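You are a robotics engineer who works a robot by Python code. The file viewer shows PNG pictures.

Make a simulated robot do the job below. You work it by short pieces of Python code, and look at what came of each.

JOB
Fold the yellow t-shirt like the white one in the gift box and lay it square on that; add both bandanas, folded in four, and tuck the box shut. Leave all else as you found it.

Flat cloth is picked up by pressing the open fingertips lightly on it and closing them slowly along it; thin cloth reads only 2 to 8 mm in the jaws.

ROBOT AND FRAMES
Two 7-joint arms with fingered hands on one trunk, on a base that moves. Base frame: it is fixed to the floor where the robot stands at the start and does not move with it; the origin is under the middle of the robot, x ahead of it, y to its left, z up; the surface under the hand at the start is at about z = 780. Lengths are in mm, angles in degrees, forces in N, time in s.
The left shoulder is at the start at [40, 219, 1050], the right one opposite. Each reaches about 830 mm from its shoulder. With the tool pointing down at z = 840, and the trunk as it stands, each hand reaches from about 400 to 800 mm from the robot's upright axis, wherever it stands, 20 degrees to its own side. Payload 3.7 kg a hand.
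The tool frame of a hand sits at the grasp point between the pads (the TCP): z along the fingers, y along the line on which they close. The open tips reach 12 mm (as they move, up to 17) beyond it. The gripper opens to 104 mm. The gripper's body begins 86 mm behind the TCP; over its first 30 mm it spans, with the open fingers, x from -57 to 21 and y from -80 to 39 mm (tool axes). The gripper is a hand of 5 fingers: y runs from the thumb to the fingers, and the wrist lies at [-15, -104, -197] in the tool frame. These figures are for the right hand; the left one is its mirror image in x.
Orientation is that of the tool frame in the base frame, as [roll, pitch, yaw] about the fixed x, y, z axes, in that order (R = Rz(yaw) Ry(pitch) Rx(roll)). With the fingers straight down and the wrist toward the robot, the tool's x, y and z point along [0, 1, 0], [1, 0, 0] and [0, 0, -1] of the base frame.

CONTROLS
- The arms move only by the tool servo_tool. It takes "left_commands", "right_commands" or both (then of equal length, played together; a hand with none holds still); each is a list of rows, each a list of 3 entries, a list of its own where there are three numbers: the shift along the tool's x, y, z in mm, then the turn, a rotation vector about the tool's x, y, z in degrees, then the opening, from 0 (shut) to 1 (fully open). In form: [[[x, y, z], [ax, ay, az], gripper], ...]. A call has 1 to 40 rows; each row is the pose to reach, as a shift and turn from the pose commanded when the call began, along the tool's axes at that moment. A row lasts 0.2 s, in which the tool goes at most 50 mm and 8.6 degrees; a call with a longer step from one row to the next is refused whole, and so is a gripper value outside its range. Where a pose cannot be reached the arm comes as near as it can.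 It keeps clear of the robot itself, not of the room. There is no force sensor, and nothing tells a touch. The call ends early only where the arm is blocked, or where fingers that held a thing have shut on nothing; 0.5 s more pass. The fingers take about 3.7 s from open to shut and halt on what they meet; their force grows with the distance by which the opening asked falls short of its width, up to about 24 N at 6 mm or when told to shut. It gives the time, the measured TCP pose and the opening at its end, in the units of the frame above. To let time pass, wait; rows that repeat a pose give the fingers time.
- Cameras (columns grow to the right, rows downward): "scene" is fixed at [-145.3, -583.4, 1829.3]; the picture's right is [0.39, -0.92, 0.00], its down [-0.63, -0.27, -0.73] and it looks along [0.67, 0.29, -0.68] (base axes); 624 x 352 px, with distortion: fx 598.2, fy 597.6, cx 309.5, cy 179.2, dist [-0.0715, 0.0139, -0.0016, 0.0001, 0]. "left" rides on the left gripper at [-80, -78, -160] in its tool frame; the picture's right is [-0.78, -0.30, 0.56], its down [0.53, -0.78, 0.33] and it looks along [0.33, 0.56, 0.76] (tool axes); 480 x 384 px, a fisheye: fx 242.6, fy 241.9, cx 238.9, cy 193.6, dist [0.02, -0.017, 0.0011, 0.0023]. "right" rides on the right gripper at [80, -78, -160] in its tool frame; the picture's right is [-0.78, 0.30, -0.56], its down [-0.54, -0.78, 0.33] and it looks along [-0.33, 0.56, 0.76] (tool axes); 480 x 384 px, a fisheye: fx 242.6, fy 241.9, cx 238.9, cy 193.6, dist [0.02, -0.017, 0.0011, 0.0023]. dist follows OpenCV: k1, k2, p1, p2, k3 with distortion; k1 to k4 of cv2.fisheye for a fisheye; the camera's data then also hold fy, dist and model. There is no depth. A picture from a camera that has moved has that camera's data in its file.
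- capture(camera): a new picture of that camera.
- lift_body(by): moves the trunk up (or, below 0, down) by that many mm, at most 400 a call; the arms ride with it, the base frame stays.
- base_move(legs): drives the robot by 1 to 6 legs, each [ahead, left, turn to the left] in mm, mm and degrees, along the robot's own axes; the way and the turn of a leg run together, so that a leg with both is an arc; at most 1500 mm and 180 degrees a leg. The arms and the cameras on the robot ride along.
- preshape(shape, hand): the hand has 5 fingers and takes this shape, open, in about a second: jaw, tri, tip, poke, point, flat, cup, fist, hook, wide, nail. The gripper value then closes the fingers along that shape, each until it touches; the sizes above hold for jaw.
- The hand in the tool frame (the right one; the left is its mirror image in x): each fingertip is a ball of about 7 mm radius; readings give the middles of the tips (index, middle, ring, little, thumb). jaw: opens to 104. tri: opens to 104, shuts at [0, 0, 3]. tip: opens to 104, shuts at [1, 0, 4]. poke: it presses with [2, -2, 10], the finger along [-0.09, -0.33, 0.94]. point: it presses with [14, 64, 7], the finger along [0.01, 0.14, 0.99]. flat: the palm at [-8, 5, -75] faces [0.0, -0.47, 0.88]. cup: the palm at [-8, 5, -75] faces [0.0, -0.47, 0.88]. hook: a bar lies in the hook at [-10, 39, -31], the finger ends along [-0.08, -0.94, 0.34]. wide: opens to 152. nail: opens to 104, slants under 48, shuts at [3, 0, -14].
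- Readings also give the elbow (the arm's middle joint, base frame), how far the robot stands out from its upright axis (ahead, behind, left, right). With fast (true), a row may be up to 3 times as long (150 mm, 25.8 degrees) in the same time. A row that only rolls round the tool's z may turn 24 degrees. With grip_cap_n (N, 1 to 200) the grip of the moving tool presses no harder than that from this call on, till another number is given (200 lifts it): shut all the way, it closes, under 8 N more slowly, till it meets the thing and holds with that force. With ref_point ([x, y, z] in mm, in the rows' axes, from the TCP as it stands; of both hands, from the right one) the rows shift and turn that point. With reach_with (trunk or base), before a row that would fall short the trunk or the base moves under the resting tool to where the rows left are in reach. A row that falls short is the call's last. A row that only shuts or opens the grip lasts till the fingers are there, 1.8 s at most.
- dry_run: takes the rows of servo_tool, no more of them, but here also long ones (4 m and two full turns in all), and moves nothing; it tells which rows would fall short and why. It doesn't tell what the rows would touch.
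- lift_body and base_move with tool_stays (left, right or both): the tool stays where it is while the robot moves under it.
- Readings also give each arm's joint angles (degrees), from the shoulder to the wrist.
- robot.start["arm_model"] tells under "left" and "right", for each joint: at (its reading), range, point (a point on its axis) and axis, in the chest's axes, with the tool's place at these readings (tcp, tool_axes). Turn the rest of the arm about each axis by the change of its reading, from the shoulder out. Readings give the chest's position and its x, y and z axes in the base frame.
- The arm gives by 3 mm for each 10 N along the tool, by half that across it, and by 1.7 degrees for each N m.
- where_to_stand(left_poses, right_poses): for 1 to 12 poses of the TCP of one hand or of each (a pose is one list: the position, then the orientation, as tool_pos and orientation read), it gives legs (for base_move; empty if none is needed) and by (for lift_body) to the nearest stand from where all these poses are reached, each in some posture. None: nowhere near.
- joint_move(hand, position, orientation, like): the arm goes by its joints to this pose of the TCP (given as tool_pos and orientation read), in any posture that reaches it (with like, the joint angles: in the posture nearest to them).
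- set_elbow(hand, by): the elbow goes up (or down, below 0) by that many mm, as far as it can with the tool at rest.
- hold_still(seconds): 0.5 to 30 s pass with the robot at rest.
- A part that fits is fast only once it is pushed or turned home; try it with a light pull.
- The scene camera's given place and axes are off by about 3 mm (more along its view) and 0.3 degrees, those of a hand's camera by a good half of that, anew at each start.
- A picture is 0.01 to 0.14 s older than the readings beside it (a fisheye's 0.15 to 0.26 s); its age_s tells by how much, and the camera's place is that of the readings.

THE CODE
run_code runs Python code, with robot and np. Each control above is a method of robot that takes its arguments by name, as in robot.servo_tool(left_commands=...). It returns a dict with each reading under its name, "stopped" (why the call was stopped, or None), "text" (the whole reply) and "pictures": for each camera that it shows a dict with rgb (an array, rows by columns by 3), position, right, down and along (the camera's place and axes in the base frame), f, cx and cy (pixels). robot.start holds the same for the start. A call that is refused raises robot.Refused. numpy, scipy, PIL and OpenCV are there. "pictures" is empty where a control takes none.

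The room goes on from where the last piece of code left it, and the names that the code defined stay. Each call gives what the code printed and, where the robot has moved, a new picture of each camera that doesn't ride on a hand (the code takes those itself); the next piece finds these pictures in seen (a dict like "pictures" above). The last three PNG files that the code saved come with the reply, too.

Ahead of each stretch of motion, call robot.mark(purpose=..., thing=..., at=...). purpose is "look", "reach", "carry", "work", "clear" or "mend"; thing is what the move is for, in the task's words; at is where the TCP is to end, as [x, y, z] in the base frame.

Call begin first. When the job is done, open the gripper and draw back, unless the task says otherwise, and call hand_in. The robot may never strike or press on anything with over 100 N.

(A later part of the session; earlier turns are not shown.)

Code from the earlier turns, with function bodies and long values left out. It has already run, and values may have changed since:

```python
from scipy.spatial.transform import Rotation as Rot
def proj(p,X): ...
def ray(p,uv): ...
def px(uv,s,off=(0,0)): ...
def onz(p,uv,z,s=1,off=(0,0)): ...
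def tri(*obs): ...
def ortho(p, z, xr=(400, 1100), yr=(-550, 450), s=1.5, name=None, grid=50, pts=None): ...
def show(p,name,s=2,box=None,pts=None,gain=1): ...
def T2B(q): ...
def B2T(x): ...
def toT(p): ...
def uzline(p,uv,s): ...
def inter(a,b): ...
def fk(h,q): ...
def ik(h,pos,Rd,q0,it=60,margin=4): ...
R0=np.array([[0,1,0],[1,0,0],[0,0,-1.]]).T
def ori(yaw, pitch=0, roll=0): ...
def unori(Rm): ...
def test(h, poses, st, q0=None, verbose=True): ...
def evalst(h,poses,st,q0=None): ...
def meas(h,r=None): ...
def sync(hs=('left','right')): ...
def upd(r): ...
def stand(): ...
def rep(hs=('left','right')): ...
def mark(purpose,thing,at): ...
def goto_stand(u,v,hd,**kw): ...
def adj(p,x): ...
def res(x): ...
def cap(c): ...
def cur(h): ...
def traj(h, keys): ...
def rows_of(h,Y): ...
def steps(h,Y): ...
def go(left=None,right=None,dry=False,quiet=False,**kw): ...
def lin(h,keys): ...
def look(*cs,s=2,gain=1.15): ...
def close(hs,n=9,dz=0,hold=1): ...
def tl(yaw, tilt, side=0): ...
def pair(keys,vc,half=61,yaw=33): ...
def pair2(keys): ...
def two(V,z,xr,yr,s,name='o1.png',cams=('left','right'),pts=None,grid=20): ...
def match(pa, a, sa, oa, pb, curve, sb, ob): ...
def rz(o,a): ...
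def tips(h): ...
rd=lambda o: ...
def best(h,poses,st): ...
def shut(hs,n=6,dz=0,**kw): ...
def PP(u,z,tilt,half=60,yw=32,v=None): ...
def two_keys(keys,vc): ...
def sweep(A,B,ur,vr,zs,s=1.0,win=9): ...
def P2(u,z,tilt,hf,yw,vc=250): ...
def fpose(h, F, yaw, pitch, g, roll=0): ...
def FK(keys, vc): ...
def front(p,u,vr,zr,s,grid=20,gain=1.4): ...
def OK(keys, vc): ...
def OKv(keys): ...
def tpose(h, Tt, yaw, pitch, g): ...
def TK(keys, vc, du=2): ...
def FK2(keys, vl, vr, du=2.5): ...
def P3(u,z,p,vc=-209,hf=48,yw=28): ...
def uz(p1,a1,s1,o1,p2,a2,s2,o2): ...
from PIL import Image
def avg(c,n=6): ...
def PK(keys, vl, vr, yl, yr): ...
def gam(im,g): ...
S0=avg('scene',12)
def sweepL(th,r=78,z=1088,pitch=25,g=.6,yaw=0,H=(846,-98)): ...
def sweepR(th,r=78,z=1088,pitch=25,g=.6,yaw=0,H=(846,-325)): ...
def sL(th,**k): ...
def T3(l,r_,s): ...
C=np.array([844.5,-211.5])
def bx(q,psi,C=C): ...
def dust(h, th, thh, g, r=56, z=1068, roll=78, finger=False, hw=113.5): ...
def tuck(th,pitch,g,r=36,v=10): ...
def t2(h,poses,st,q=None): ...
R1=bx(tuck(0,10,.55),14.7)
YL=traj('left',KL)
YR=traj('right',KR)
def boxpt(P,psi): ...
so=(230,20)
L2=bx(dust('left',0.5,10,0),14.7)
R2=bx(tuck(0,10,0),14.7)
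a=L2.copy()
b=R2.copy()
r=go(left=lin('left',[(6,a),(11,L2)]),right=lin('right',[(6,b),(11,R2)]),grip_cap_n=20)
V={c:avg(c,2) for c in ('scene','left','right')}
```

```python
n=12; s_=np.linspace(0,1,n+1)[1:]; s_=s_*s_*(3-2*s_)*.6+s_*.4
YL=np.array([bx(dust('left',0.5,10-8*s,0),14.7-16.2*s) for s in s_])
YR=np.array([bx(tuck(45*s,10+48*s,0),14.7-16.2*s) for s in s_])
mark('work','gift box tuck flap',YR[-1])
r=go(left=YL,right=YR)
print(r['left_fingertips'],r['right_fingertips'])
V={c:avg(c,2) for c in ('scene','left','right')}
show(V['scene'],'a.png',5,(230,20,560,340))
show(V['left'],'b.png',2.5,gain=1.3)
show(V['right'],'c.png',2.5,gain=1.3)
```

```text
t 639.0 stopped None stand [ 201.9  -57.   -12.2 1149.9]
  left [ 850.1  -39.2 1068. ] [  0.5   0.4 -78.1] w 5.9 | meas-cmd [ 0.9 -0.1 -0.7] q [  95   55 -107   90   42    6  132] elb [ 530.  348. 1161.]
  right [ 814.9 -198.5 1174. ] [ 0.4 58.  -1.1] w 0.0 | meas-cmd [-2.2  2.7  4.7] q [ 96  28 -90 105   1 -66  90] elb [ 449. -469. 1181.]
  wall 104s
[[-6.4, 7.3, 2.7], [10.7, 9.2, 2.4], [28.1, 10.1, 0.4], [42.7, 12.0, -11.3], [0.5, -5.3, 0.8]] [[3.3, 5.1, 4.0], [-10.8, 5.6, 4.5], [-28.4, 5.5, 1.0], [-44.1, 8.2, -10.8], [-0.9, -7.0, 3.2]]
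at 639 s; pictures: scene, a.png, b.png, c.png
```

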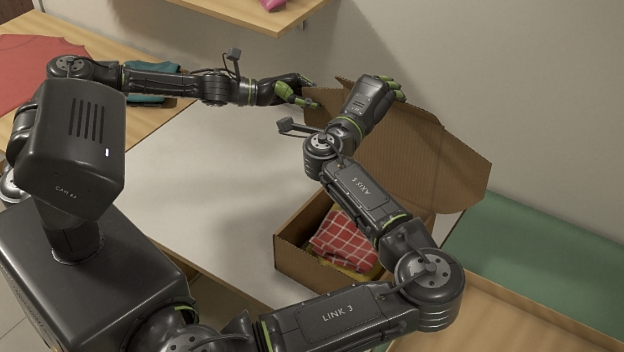

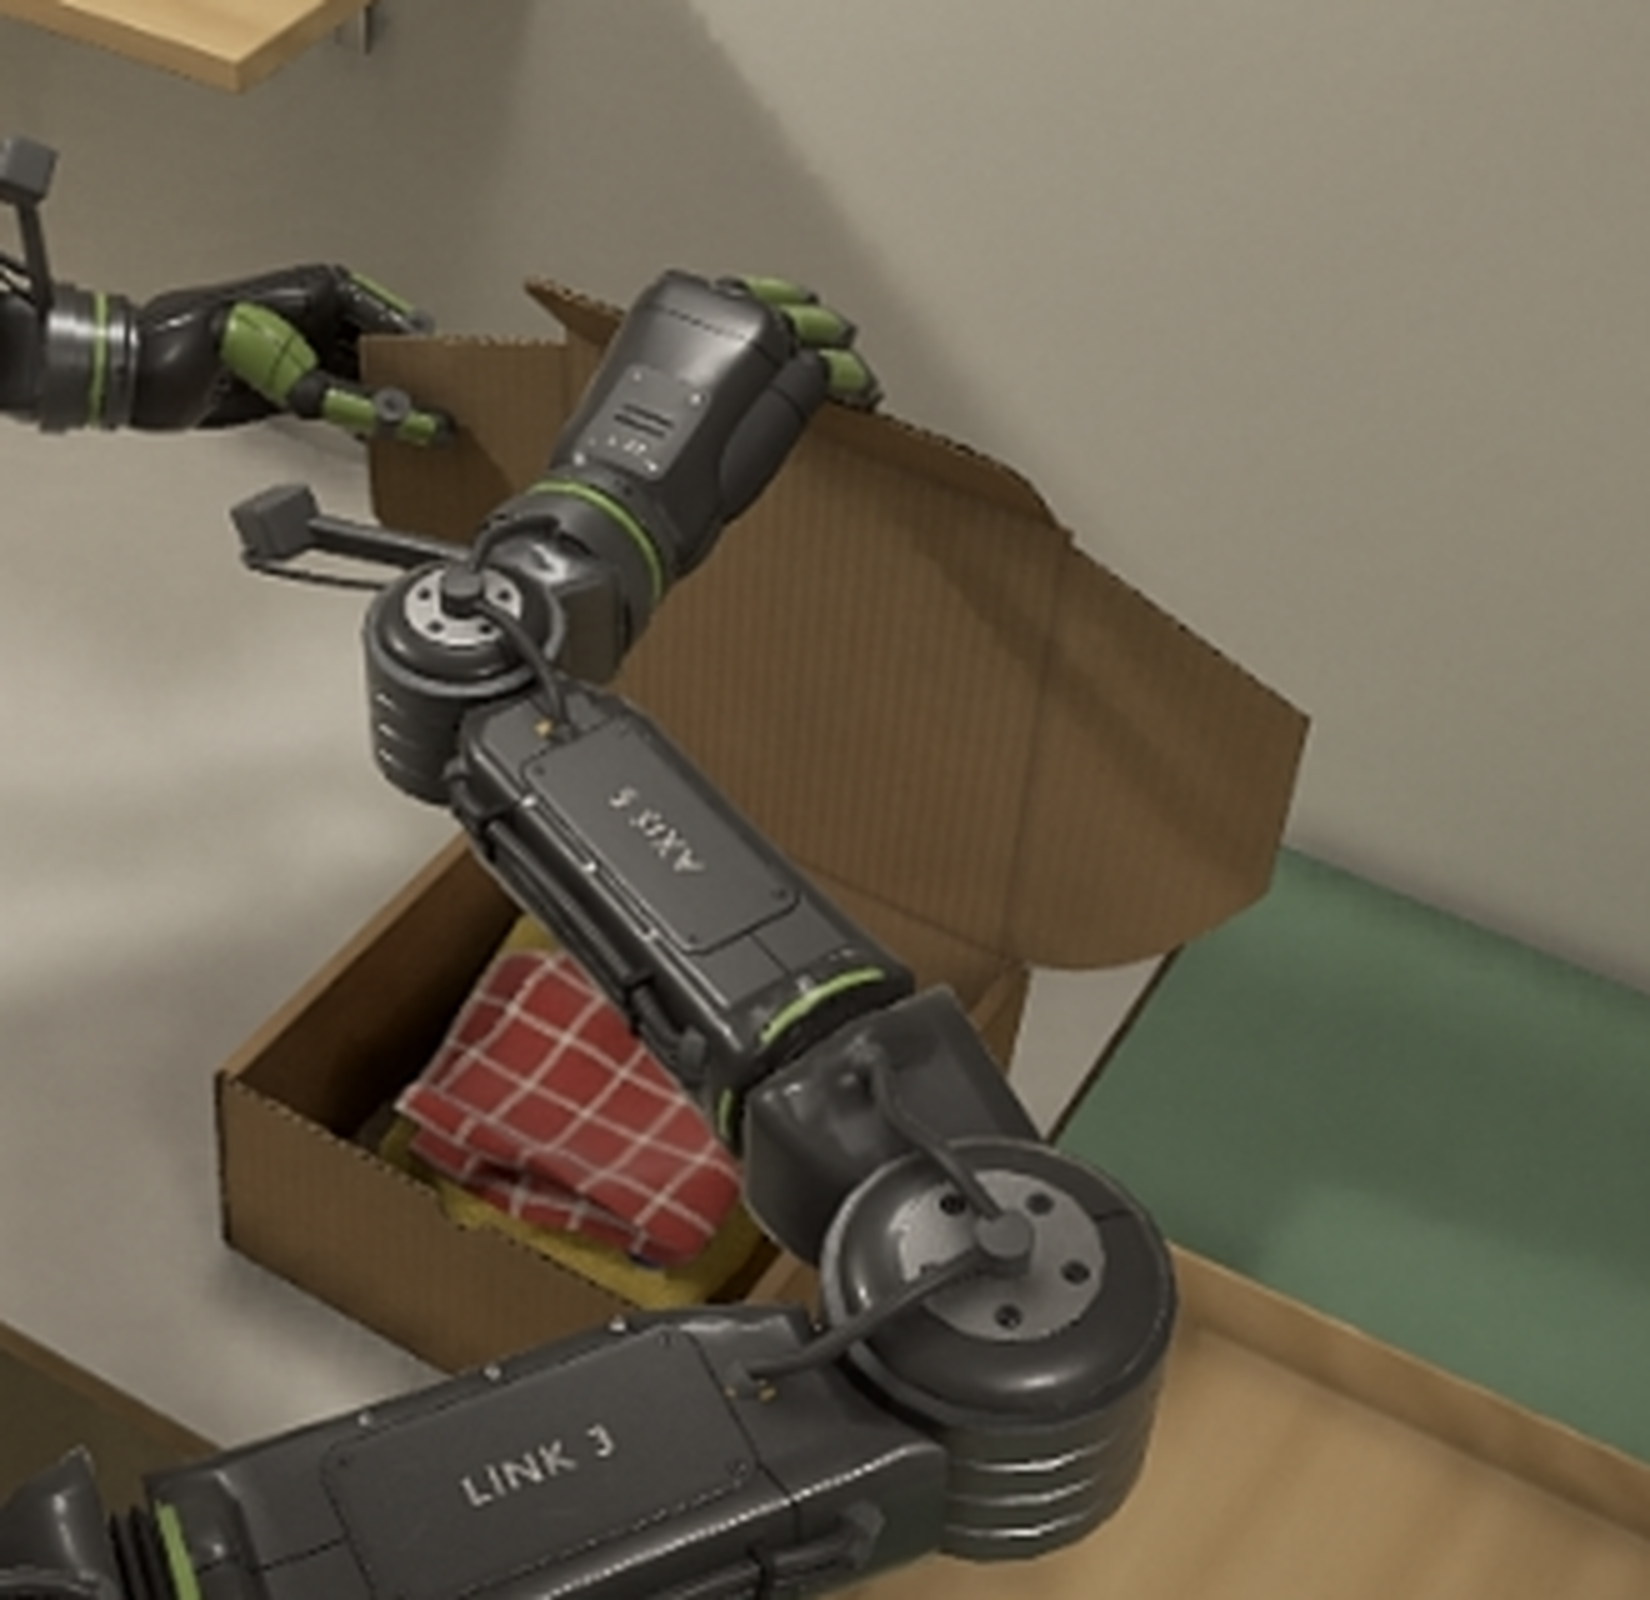

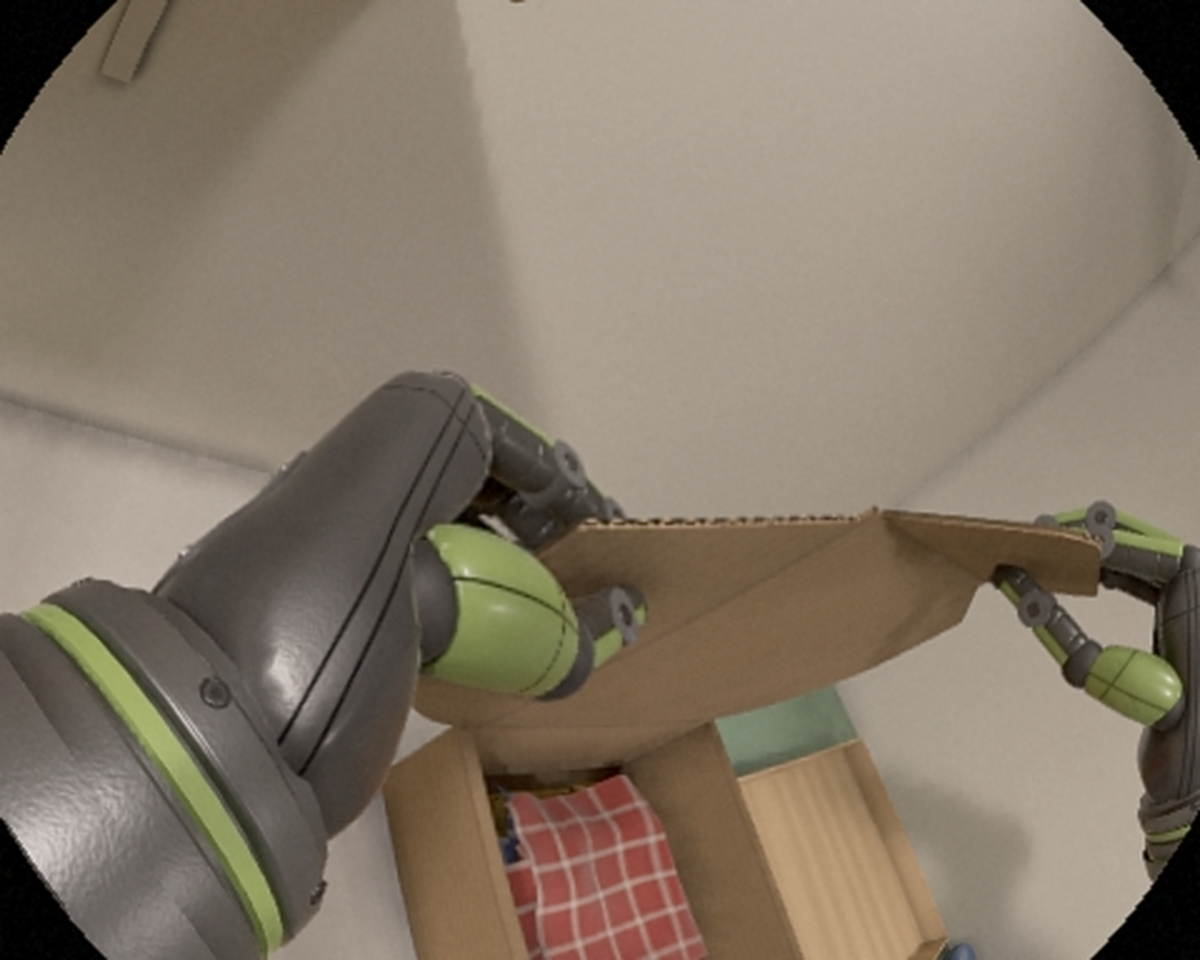

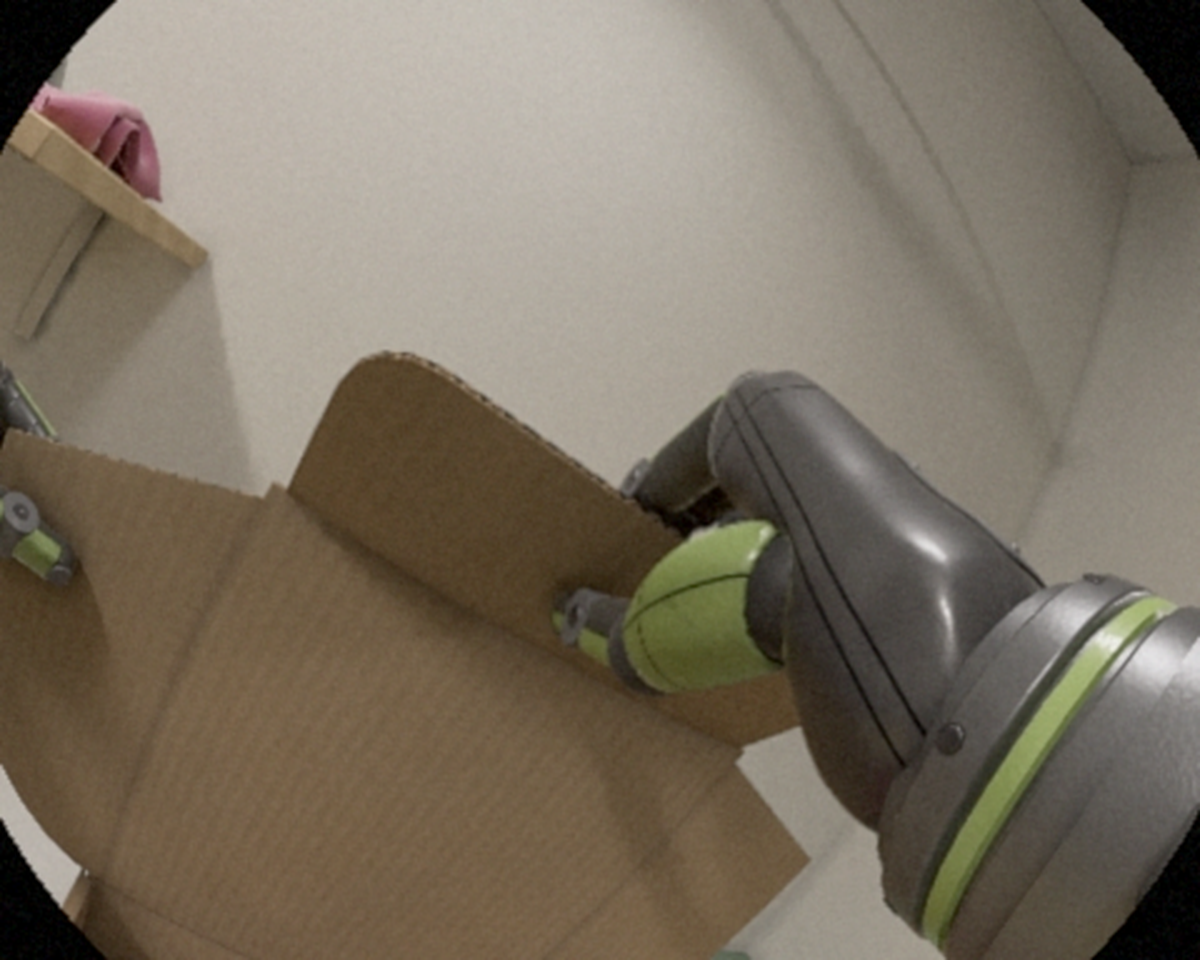

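```python
print('L flap tip',tri((V['left'],(583,522),2.5),(V['right'],(8,430),2.5),(V['scene'],(360,337),5,so)))
print('lid TL',tri((V['left'],(877,508),2.5),(V['right'],(277,484),2.5)))
print('lid TR',tri((V['right'],(743,750),2.5),(V['scene'],(1072,533),5,so)))
print('R tip',tri((V['right'],(809,858),2.5),(V['scene'],(1310,718),5,so)))
print('hinge L',tri((V['left'],(465,727),2.5),(V['right'],(86,872),2.5)))
print('hinge R',tri((V['left'],(714,722),2.5),(V['scene'],(1026,968),5,so)))
print('FL top',onz(V['scene'],(218,1072),893,5,so),'FL bottom',onz(V['scene'],(224,1243),780,5,so))
print('tuck corner',tri((V['left'],(1100,540),2.5),(V['right'],(400,352),2.5)))
im=np.hstack([np.array(Image.fromarray(p_['rgb'][150:340,240:520]).resize((980,665),Image.LANCZOS)) for p_ in (S0,V['scene'])]);Image.fromarray(im).save('a.png')
```

```text
L flap tip (array([ 846.6,    3.1, 1100.4]), [0.1, 3.3, 3.3])
lid TL (array([ 845.1,  -97.7, 1143.9]), [1.9, 1.9])
lid TR (array([ 840.9, -325.9, 1142.3]), [3.3, 3.3])
R tip (array([ 842.1, -429.4, 1098.4]), [2.6, 2.6])
hinge L (array([866.1, -88. , 900.2]), [1.2, 1.2])
hinge R (array([ 859.4, -336.7,  890.7]), [1.6, 1.6])
FL top [618.43366161 -80.81387089 893.        ] FL bottom [616.76513936 -79.4515486  780.        ]
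tuck corner (array([ 792.3, -110.7, 1200.4]), [1.7, 1.7])
at 639 s; pictures: a.png
```

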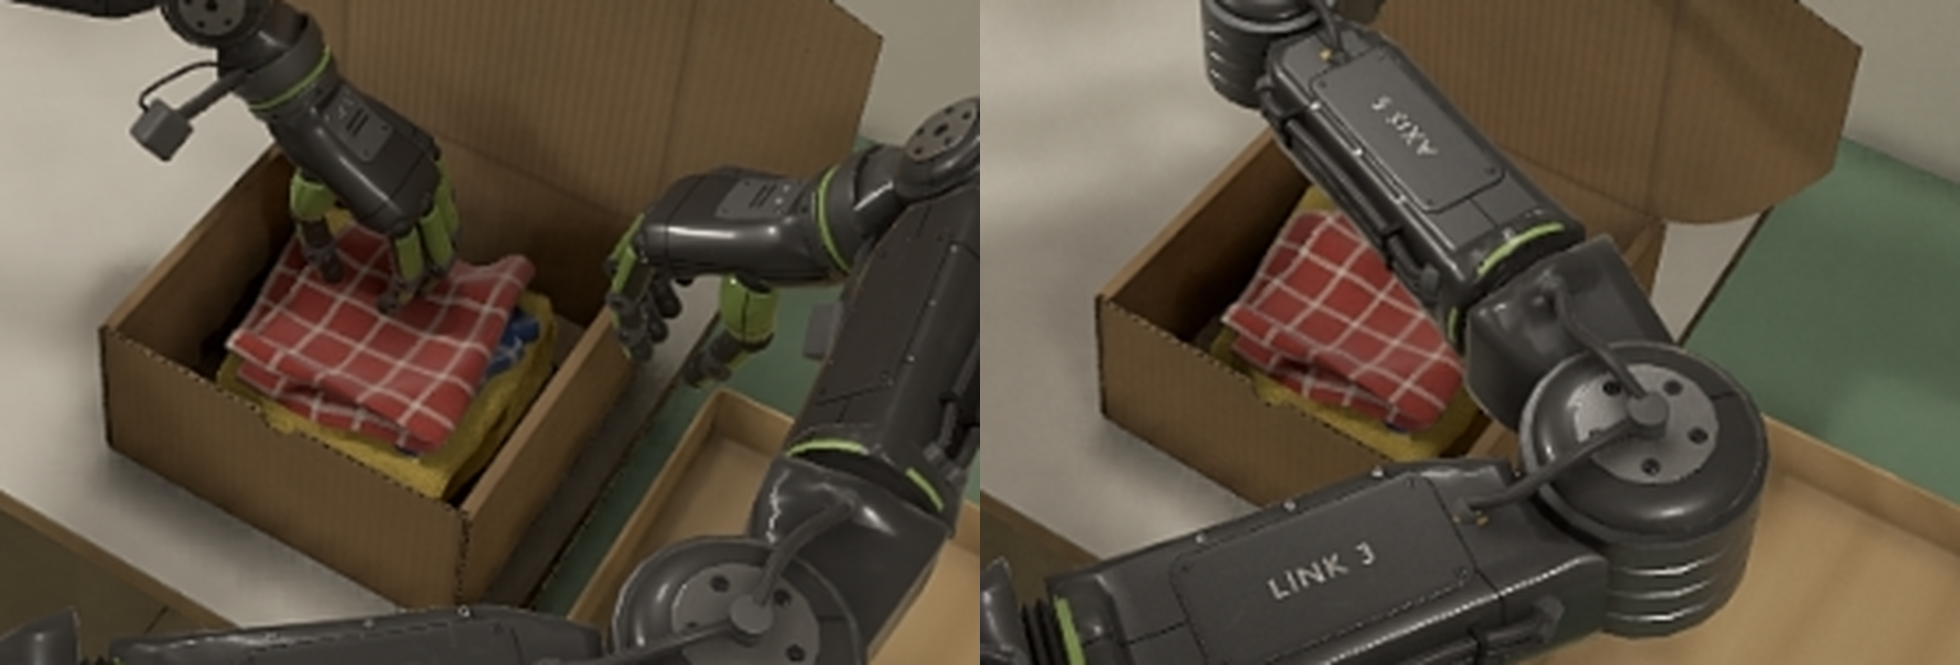

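```python
def tk(th,pitch,g,dz=0,du=0):
    q=bx(tuck(th,pitch,g),-1.0); q[2]+=dz; q[0]+=du; q[1]+=1.5; return q
KR=[(4,tk(70,80,0,2,-1)),(8,tk(95,98,0,2,-1)),(11,tk(111,104,0,1,-1))]
YR=traj('right',KR)
t2('right',YR[1::3],stand())
mark('work','gift box tuck flap',YR[-1])
r=go(right=YR); rep(('left',))
print(r['left_fingertips'],r['right_fingertips'])
V={c:avg(c,2) for c in ('scene','left','right')}
show(V['scene'],'a.png',5,(230,20,560,340))
show(V['left'],'b.png',2.5,gain=1.3)
show(V['right'],'c.png',2.5,gain=1.3)
```

```text
r [ 812 -200 1164   -1   68    0] err 0.0 [ 89  28 -91 106 -17 -67  97] elb [ 448. -468. 1148.] wr [ 590. -211. 1143.]
r [ 806 -200 1153   -1   85    0] err 0.0 [ 79  27 -92 101 -47 -71 110] elb [ 448. -460. 1097.] wr [ 601. -211. 1066.]
r [ 805 -200 1140   -1   98    0] err 0.0 [ 73  23 -94  91 -67 -76 120] elb [ 451. -442. 1064.] wr [ 624. -212. 1010.]
r [ 807 -200 1129   -1  104    0] err 0.0 [ 71  20 -94  83 -76 -79 126] elb [ 455. -428. 1049.] wr [ 641. -212.  980.]
t 641.5 stopped None stand [ 201.8  -56.9  -12.2 1149.6]
  right [ 806.1 -198.6 1133. ] [ 177.3   76.  -177.9] w 0.0 | meas-cmd [-1.4  1.2  3.7] q [ 75  20 -99  85 -72 -82 126] elb [ 461. -433. 1068.]
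  wall 77s
t 641.5 stopped None stand [ 201.8  -56.9  -12.2 1149.6]
  left [ 850.   -38.8 1067.9] [  0.6   0.3 -78.1] w 5.9 | meas-cmd [ 0.8  0.3 -0.8] q [  95   55 -107   90   42    6  133] elb [ 530.  350. 1161.]
[[-6.4, 7.3, 2.7], [9.6, 8.6, 3.0], [28.1, 10.1, 0.4], [41.7, 10.0, -12.3], [0.5, -5.3, 0.8]] [[5.9, 6.0, 4.4], [-10.8, 5.6, 4.5], [-28.0, 5.8, 0.1], [-42.6, 3.8, -11.4], [0.0, -6.9, 2.7]]
at 642 s; pictures: scene, a.png, b.png, c.png
```

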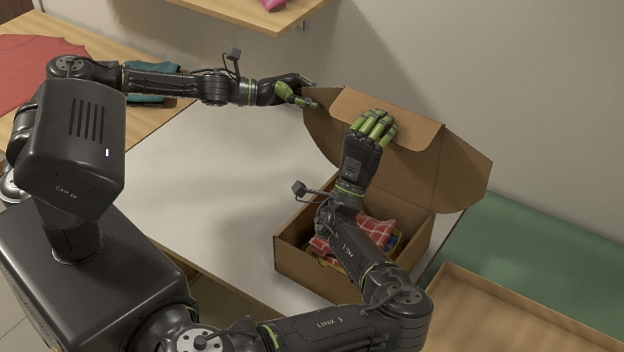

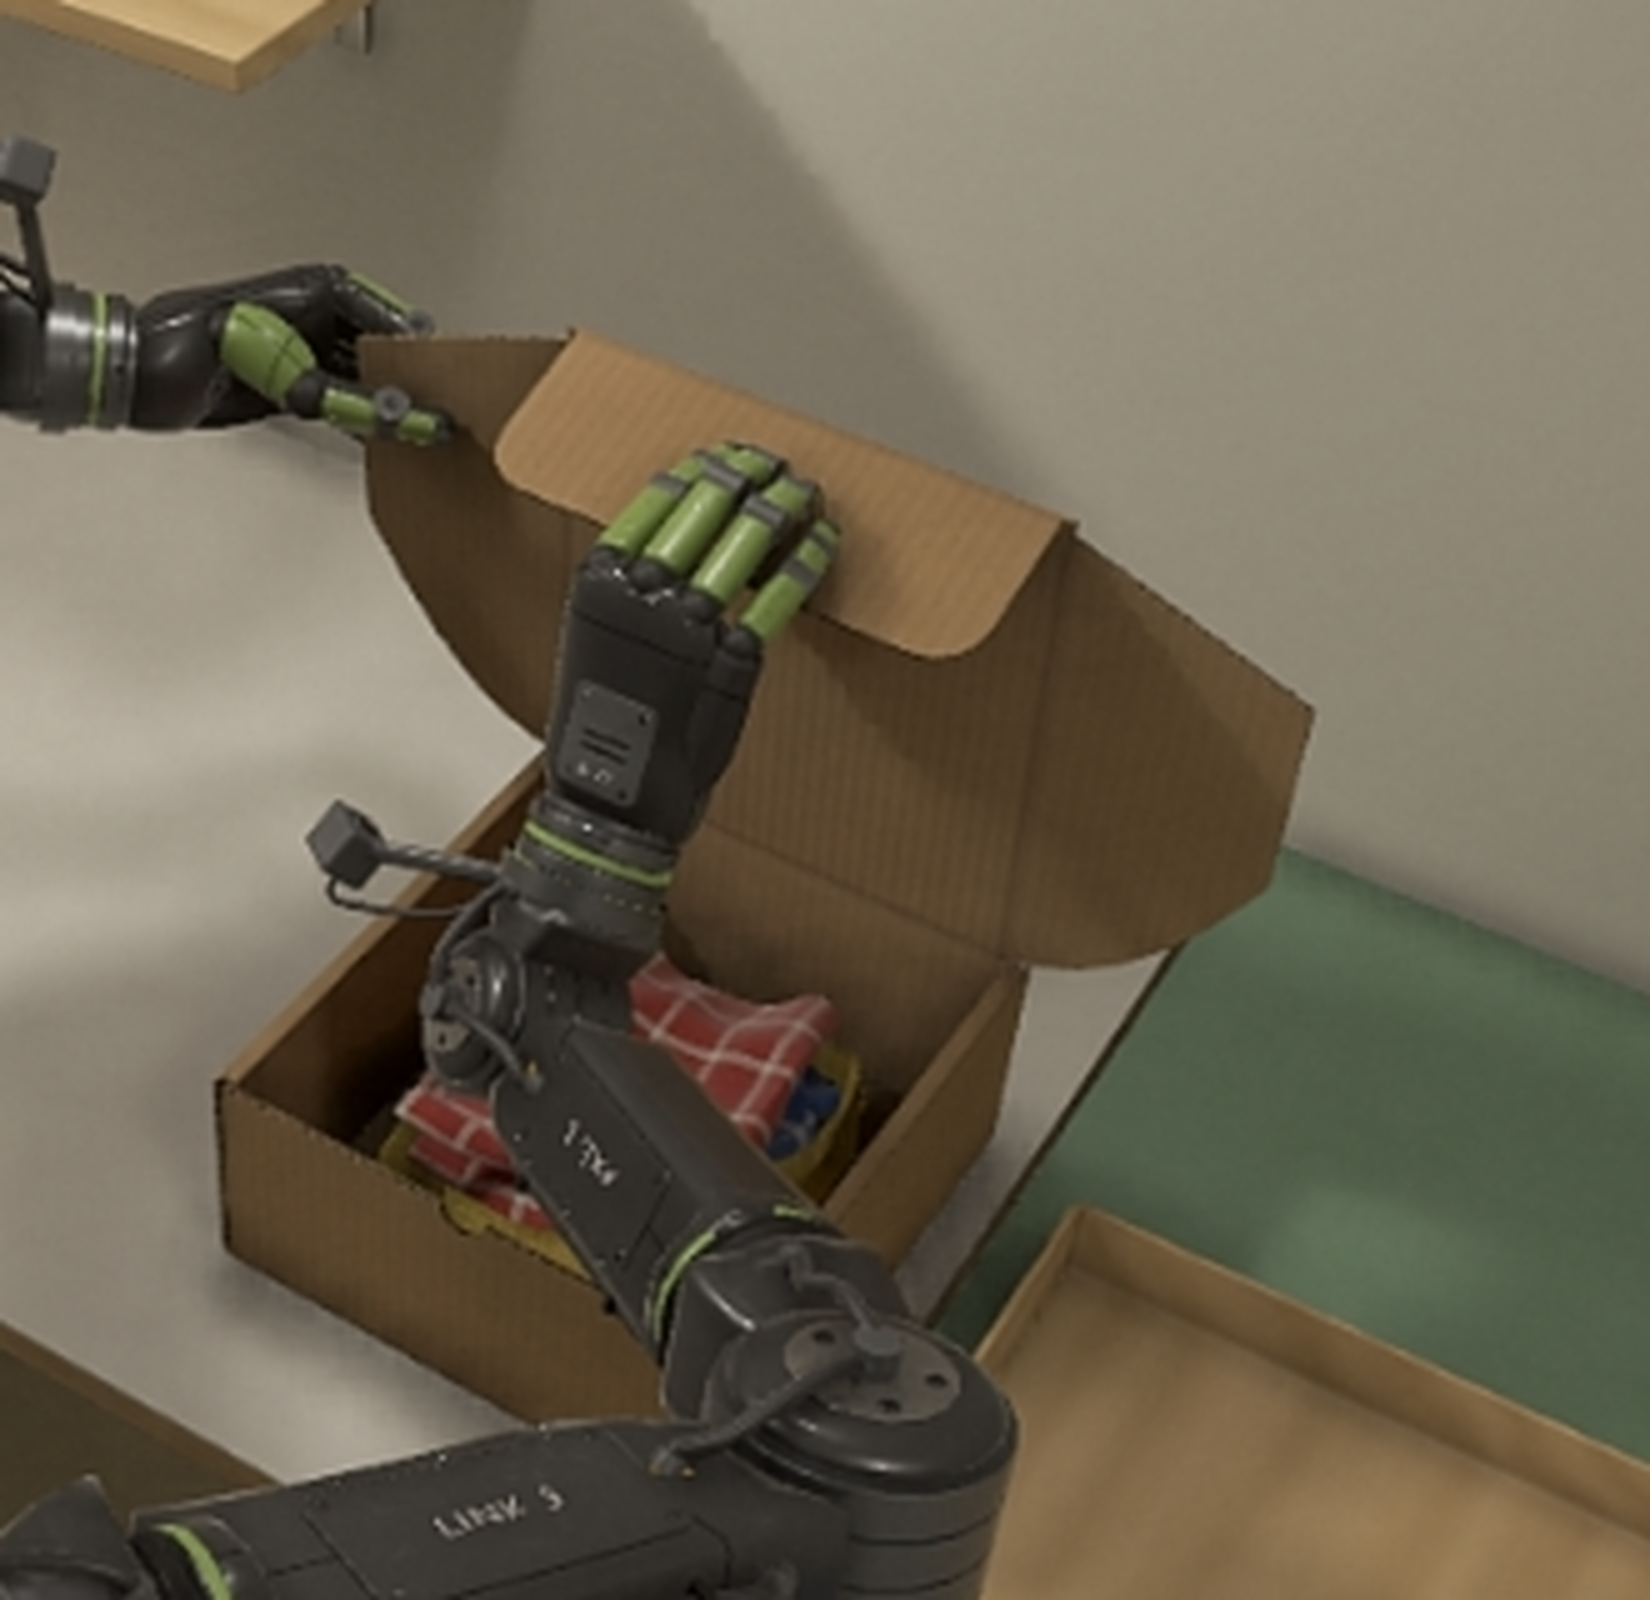

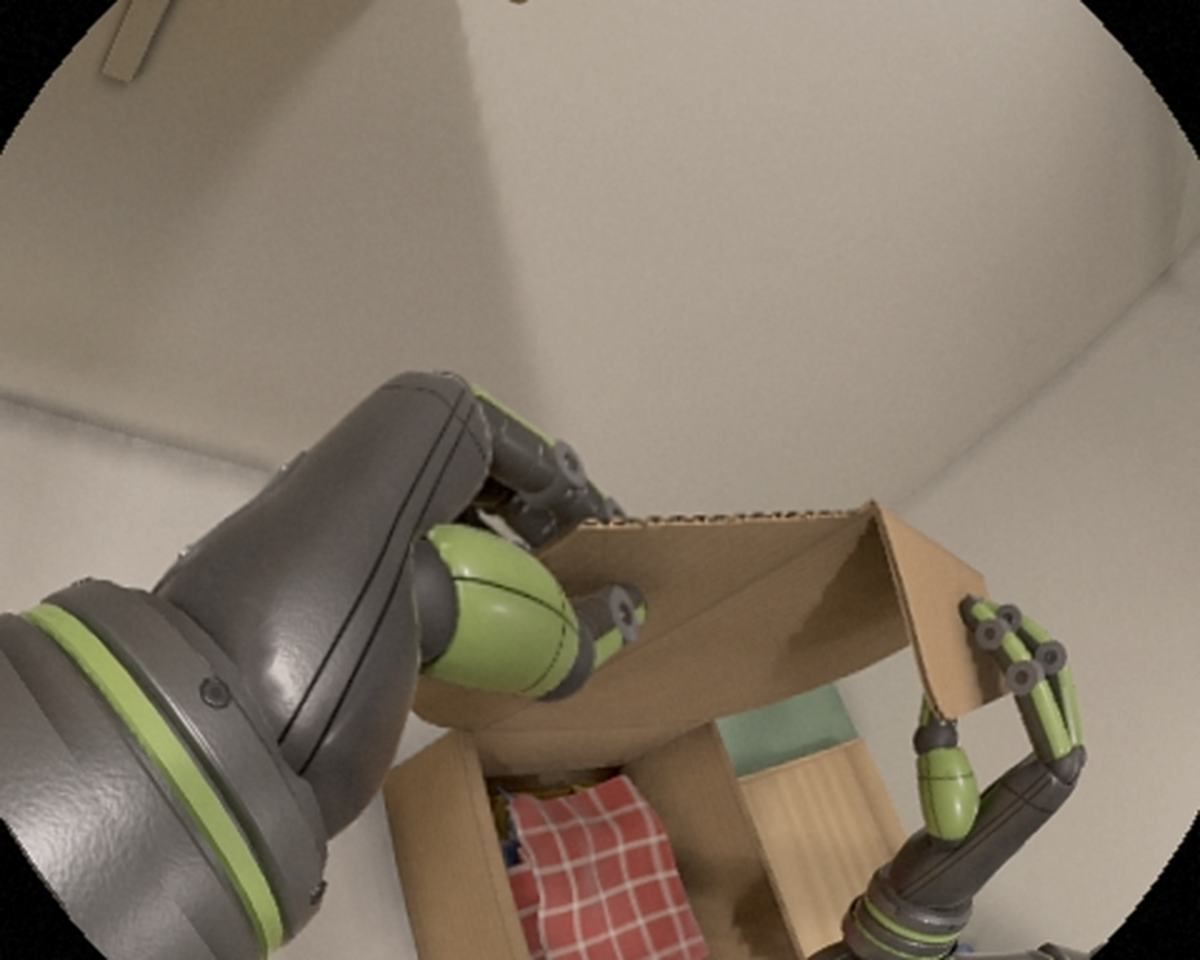

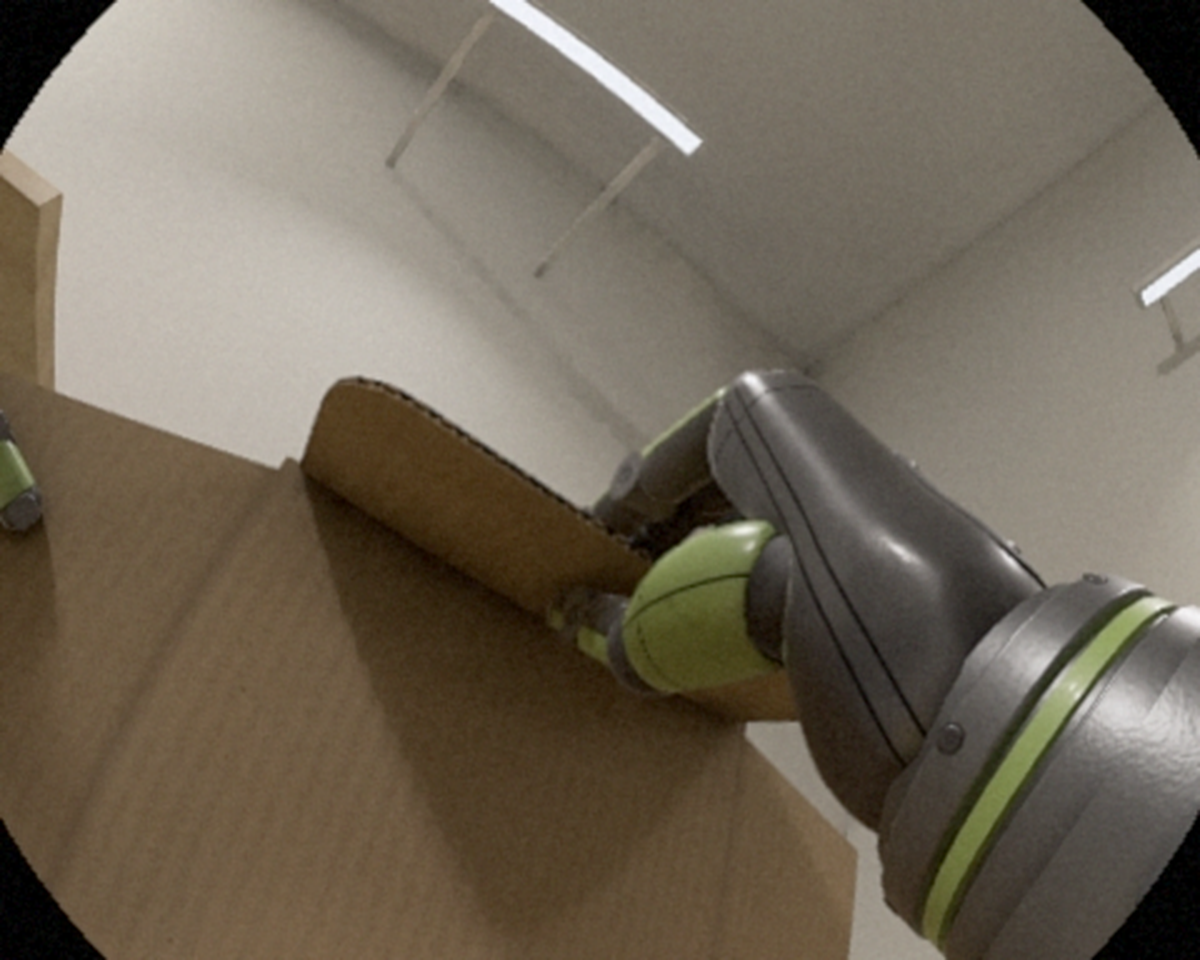

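```python
def unori(Rm):
    a=Rot.from_matrix(Rm@R0.T).as_euler('ZYX',degrees=True); a=np.array([a[0],-a[1],a[2]])
    if abs(a[0])>130 and abs(a[2])>130: a=np.array([a[0]-180*np.sign(a[0]),180-a[1],a[2]-180*np.sign(a[2])])
    return a
print(cur('right'))
print('tuck corner',tri((V['left'],(940,712),2.5),(V['right'],(365,378),2.5)),'lid TL',tri((V['left'],(873,501),2.5),(V['right'],(287,459),2.5),(V['scene'],(572,330),5,so)))
R3=[849,-384,1069,-13,0,78,.55]
KR=[(4,[798,-200,1146,-1,90,0,.35]),(8,[740,-215,1150,-3,74,6,.55]),(13,[735,-340,1105,-12,46,32,.55]),(18,[775,-452,1078,-20,18,58,.55]),(21,[828,-462,1071,-20,5,70,.55]),(25,R3)]
YR=traj('right',KR)
t2('right',YR,stand())
for y in YR[12:]:
    Rr=ori(*y[3:6]); print(np.round(y[:3]+Rr@[6,7+52*y[6],3.5]),np.round(y[:3]+Rr@[-28,7+52*y[6],0]),np.round(y[:3]+Rr@[0,-8-52*y[6],3]))
r=go(right=YR,dry=True)
```

```text
[ 8.07475230e+02 -1.99855698e+02  1.12925203e+03 -1.00000000e+00  1.04000000e+02  0.00000000e+00  0.00000000e+00]
tuck corner (array([ 774.4, -107.2, 1125.4]), [0.7, 0.7]) lid TL (array([ 847.5,  -99.2, 1142.6]), [1.3, 4.7, 4.5])
r [ 807 -200 1133   -1  102    0] err 0.0 [ 74  21 -97  86 -70 -80 125] elb [ 457. -433. 1065.] wr [ 635. -212.  990.]
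r [ 805 -200 1138   -1   98    0] err 0.0 [ 74  23 -95  90 -67 -77 121] elb [ 453. -442. 1068.] wr [ 624. -212. 1007.]
r [ 802 -200 1143   -1   94    0] err 0.0 [ 74  25 -93  95 -62 -74 116] elb [ 448. -451. 1071.] wr [ 612. -212. 1025.]
r [ 798 -200 1146   -1   90    0] err 0.0 [ 75  26 -91  99 -57 -72 112] elb [ 444. -458. 1073.] wr [ 600. -211. 1042.]
r [ 787 -201 1148   -1   86    1] err 0.0 [ 75  29 -89 105 -51 -71 107] elb [ 437. -468. 1075.] wr [ 583. -214. 1056.]
r [ 768 -204 1149   -2   82    2] err 0.0 [ 75  32 -87 111 -46 -70 103] elb [ 426. -482. 1078.] wr [ 559. -220. 1071.]
r [ 749 -209 1150   -2   78    4] err 0.0 [ 75  35 -86 118 -39 -70  99] elb [ 414. -496. 1083.] wr [ 536. -229. 1087.]
r [ 740 -215 1150   -3   74    6] err 0.0 [ 76  38 -84 121 -32 -68  97] elb [ 404. -508. 1090.] wr [ 523. -239. 1103.]
r [ 738 -228 1146   -4   69    9] err 0.0 [ 77  42 -82 123 -24 -64  97] elb [ 390. -522. 1099.] wr [ 519. -259. 1118.]
r [ 737 -252 1137   -6   63   14] err 0.0 [ 78  48 -81 124 -17 -56  98] elb [ 364. -542. 1107.] wr [ 517. -293. 1128.]
r [ 736 -282 1126   -8   58   20] err 0.0 [ 78  55 -80 122 -10 -46 101] elb [ 333. -561. 1114.] wr [ 519. -335. 1134.]
r [ 735 -313 1114  -10   52   26] err 0.0 [ 79  61 -79 119  -2 -35 102] elb [ 305. -574. 1121.] wr [ 522. -377. 1137.]
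r [ 735 -340 1105  -12   46   32] err 0.0 [ 81  64 -81 115   7 -26 102] elb [ 285. -581. 1130.] wr [ 528. -416. 1141.]
r [ 737 -366 1098  -14   40   37] err 0.0 [ 86  67 -86 110  19 -17  98] elb [ 274. -585. 1142.] wr [ 536. -451. 1144.]
r [ 744 -394 1092  -16   34   43] err 0.0 [  97   67 -100  103   36   -7   92] elb [ 271. -585. 1165.] wr [ 548. -488. 1144.]
r [ 753 -420 1087  -18   29   48] err 0.0 [ 115   63 -126   95   50    6   92] elb [ 282. -577. 1209.] wr [ 562. -523. 1142.]
r [ 764 -441 1082  -19   23   53] err 0.0 [ 108   62 -118   86    7   12  139] elb [ 291. -577. 1193.] wr [ 578. -552. 1138.]
r [ 775 -452 1078  -20   18   58] err 0.0 [ 107   59 -119   78   10   20  143] elb [ 308. -571. 1193.] wr [ 595. -573. 1133.]
r [ 792 -457 1075  -20   13   62] err 0.0 [ 105   54 -120   69   13   27  148] elb [ 333. -560. 1192.] wr [ 618. -587. 1128.]
r [ 813 -461 1072  -20    8   67] err 0.0 [ 102   48 -121   58   16   35  153] elb [ 362. -544. 1186.] wr [ 643. -598. 1121.]
r [ 828 -462 1071  -20    5   70] err 0.0 [  99   44 -121   50   18   40  157] elb [ 384. -531. 1178.] wr [ 661. -604. 1115.]
r [ 836 -451 1070  -19    3   73] err 0.0 [  97   41 -120   46   19   43  159] elb [ 396. -522. 1171.] wr [ 672. -598. 1109.]
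r [ 843 -425 1070  -17    2   75] err 0.0 [  95   39 -119   44   20   45  161] elb [ 408. -512. 1166.] wr [ 686. -582. 1102.]
r [ 847 -399 1069  -14    0   77] err 0.0 [  94   36 -118   44   21   45  162] elb [ 418. -503. 1163.] wr [ 698. -563. 1098.]
r [ 849 -384 1069  -13    0   78] err 0.0 [  94   35 -117   44   22   46  162] elb [ 422. -498. 1161.] wr [ 703. -552. 1095.]
[ 760. -338. 1131.] [ 765. -371. 1120.] [ 712. -334. 1077.]
[ 765. -366. 1122.] [ 769. -397. 1108.] [ 712. -358. 1073.]
[ 773. -395. 1114.] [ 776. -425. 1097.] [ 716. -384. 1070.]
[ 784. -423. 1105.] [ 786. -450. 1085.] [ 724. -408. 1067.]
[ 796. -445. 1098.] [ 797. -470. 1075.] [ 733. -427. 1066.]
[ 808. -457. 1092.] [ 809. -480. 1066.] [ 744. -438. 1065.]
[ 826. -463. 1087.] [ 825. -483. 1059.] [ 760. -442. 1065.]
[ 848. -467. 1082.] [ 846. -484. 1052.] [ 780. -446. 1066.]
[ 863. -469. 1079.] [ 860. -484. 1048.] [ 795. -447. 1067.]
[ 871. -457. 1077.] [ 868. -471. 1045.] [ 802. -436. 1067.]
[ 878. -431. 1075.] [ 875. -443. 1043.] [ 808. -412. 1068.]
[ 883. -403. 1074.] [ 880. -414. 1042.] [ 813. -387. 1068.]
[ 885. -387. 1074.] [ 882. -398. 1042.] [ 814. -373. 1068.]
{'right': (np.float64(33.0), np.float64(7.5))}
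every row is in reach
right fingertips at the last pose, as now bent (base frame): [[772.0, -529.0, 1075.0], [771.0, -532.0, 1058.0], [768.0, -539.0, 1042.0], [761.0, -553.0, 1030.0], [759.0, -526.0, 1069.0]]
at 642 s; pictures: scene
```

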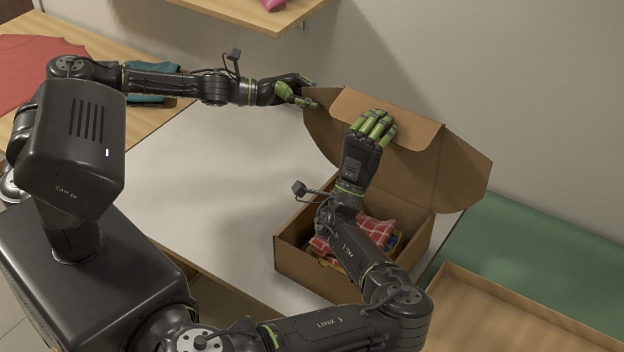

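```python
mark('reach','gift box side flaps',R3)
r=go(right=YR); rep(('left',))
V={c:avg(c,3) for c in ('scene','left','right')}
show(V['scene'],'a.png',5,(230,20,560,340))
show(V['left'],'b.png',2.5,gain=1.3)
show(V['right'],'c.png',2.5,gain=1.3)
```

```text
t 647.0 stopped None stand [ 201.9  -57.   -12.2 1149.4]
  right [ 849.1 -384.5 1070.1] [-13.1  -0.   77.9] w 57.4 | meas-cmd [ 0.1 -0.5  1.1] q [  98   35 -126   47   31   45  158] elb [ 421. -503. 1177.]
  wall 93s
t 647.0 stopped None stand [ 201.9  -57.   -12.2 1149.4]
  left [ 849.8  -40.2 1068.5] [  0.6   0.2 -78.1] w 6.3 | meas-cmd [ 0.5 -1.1 -0.2] q [  95   55 -107   91   42    6  133] elb [ 530.  350. 1162.]
at 647 s; pictures: scene, a.png, b.png, c.png
```

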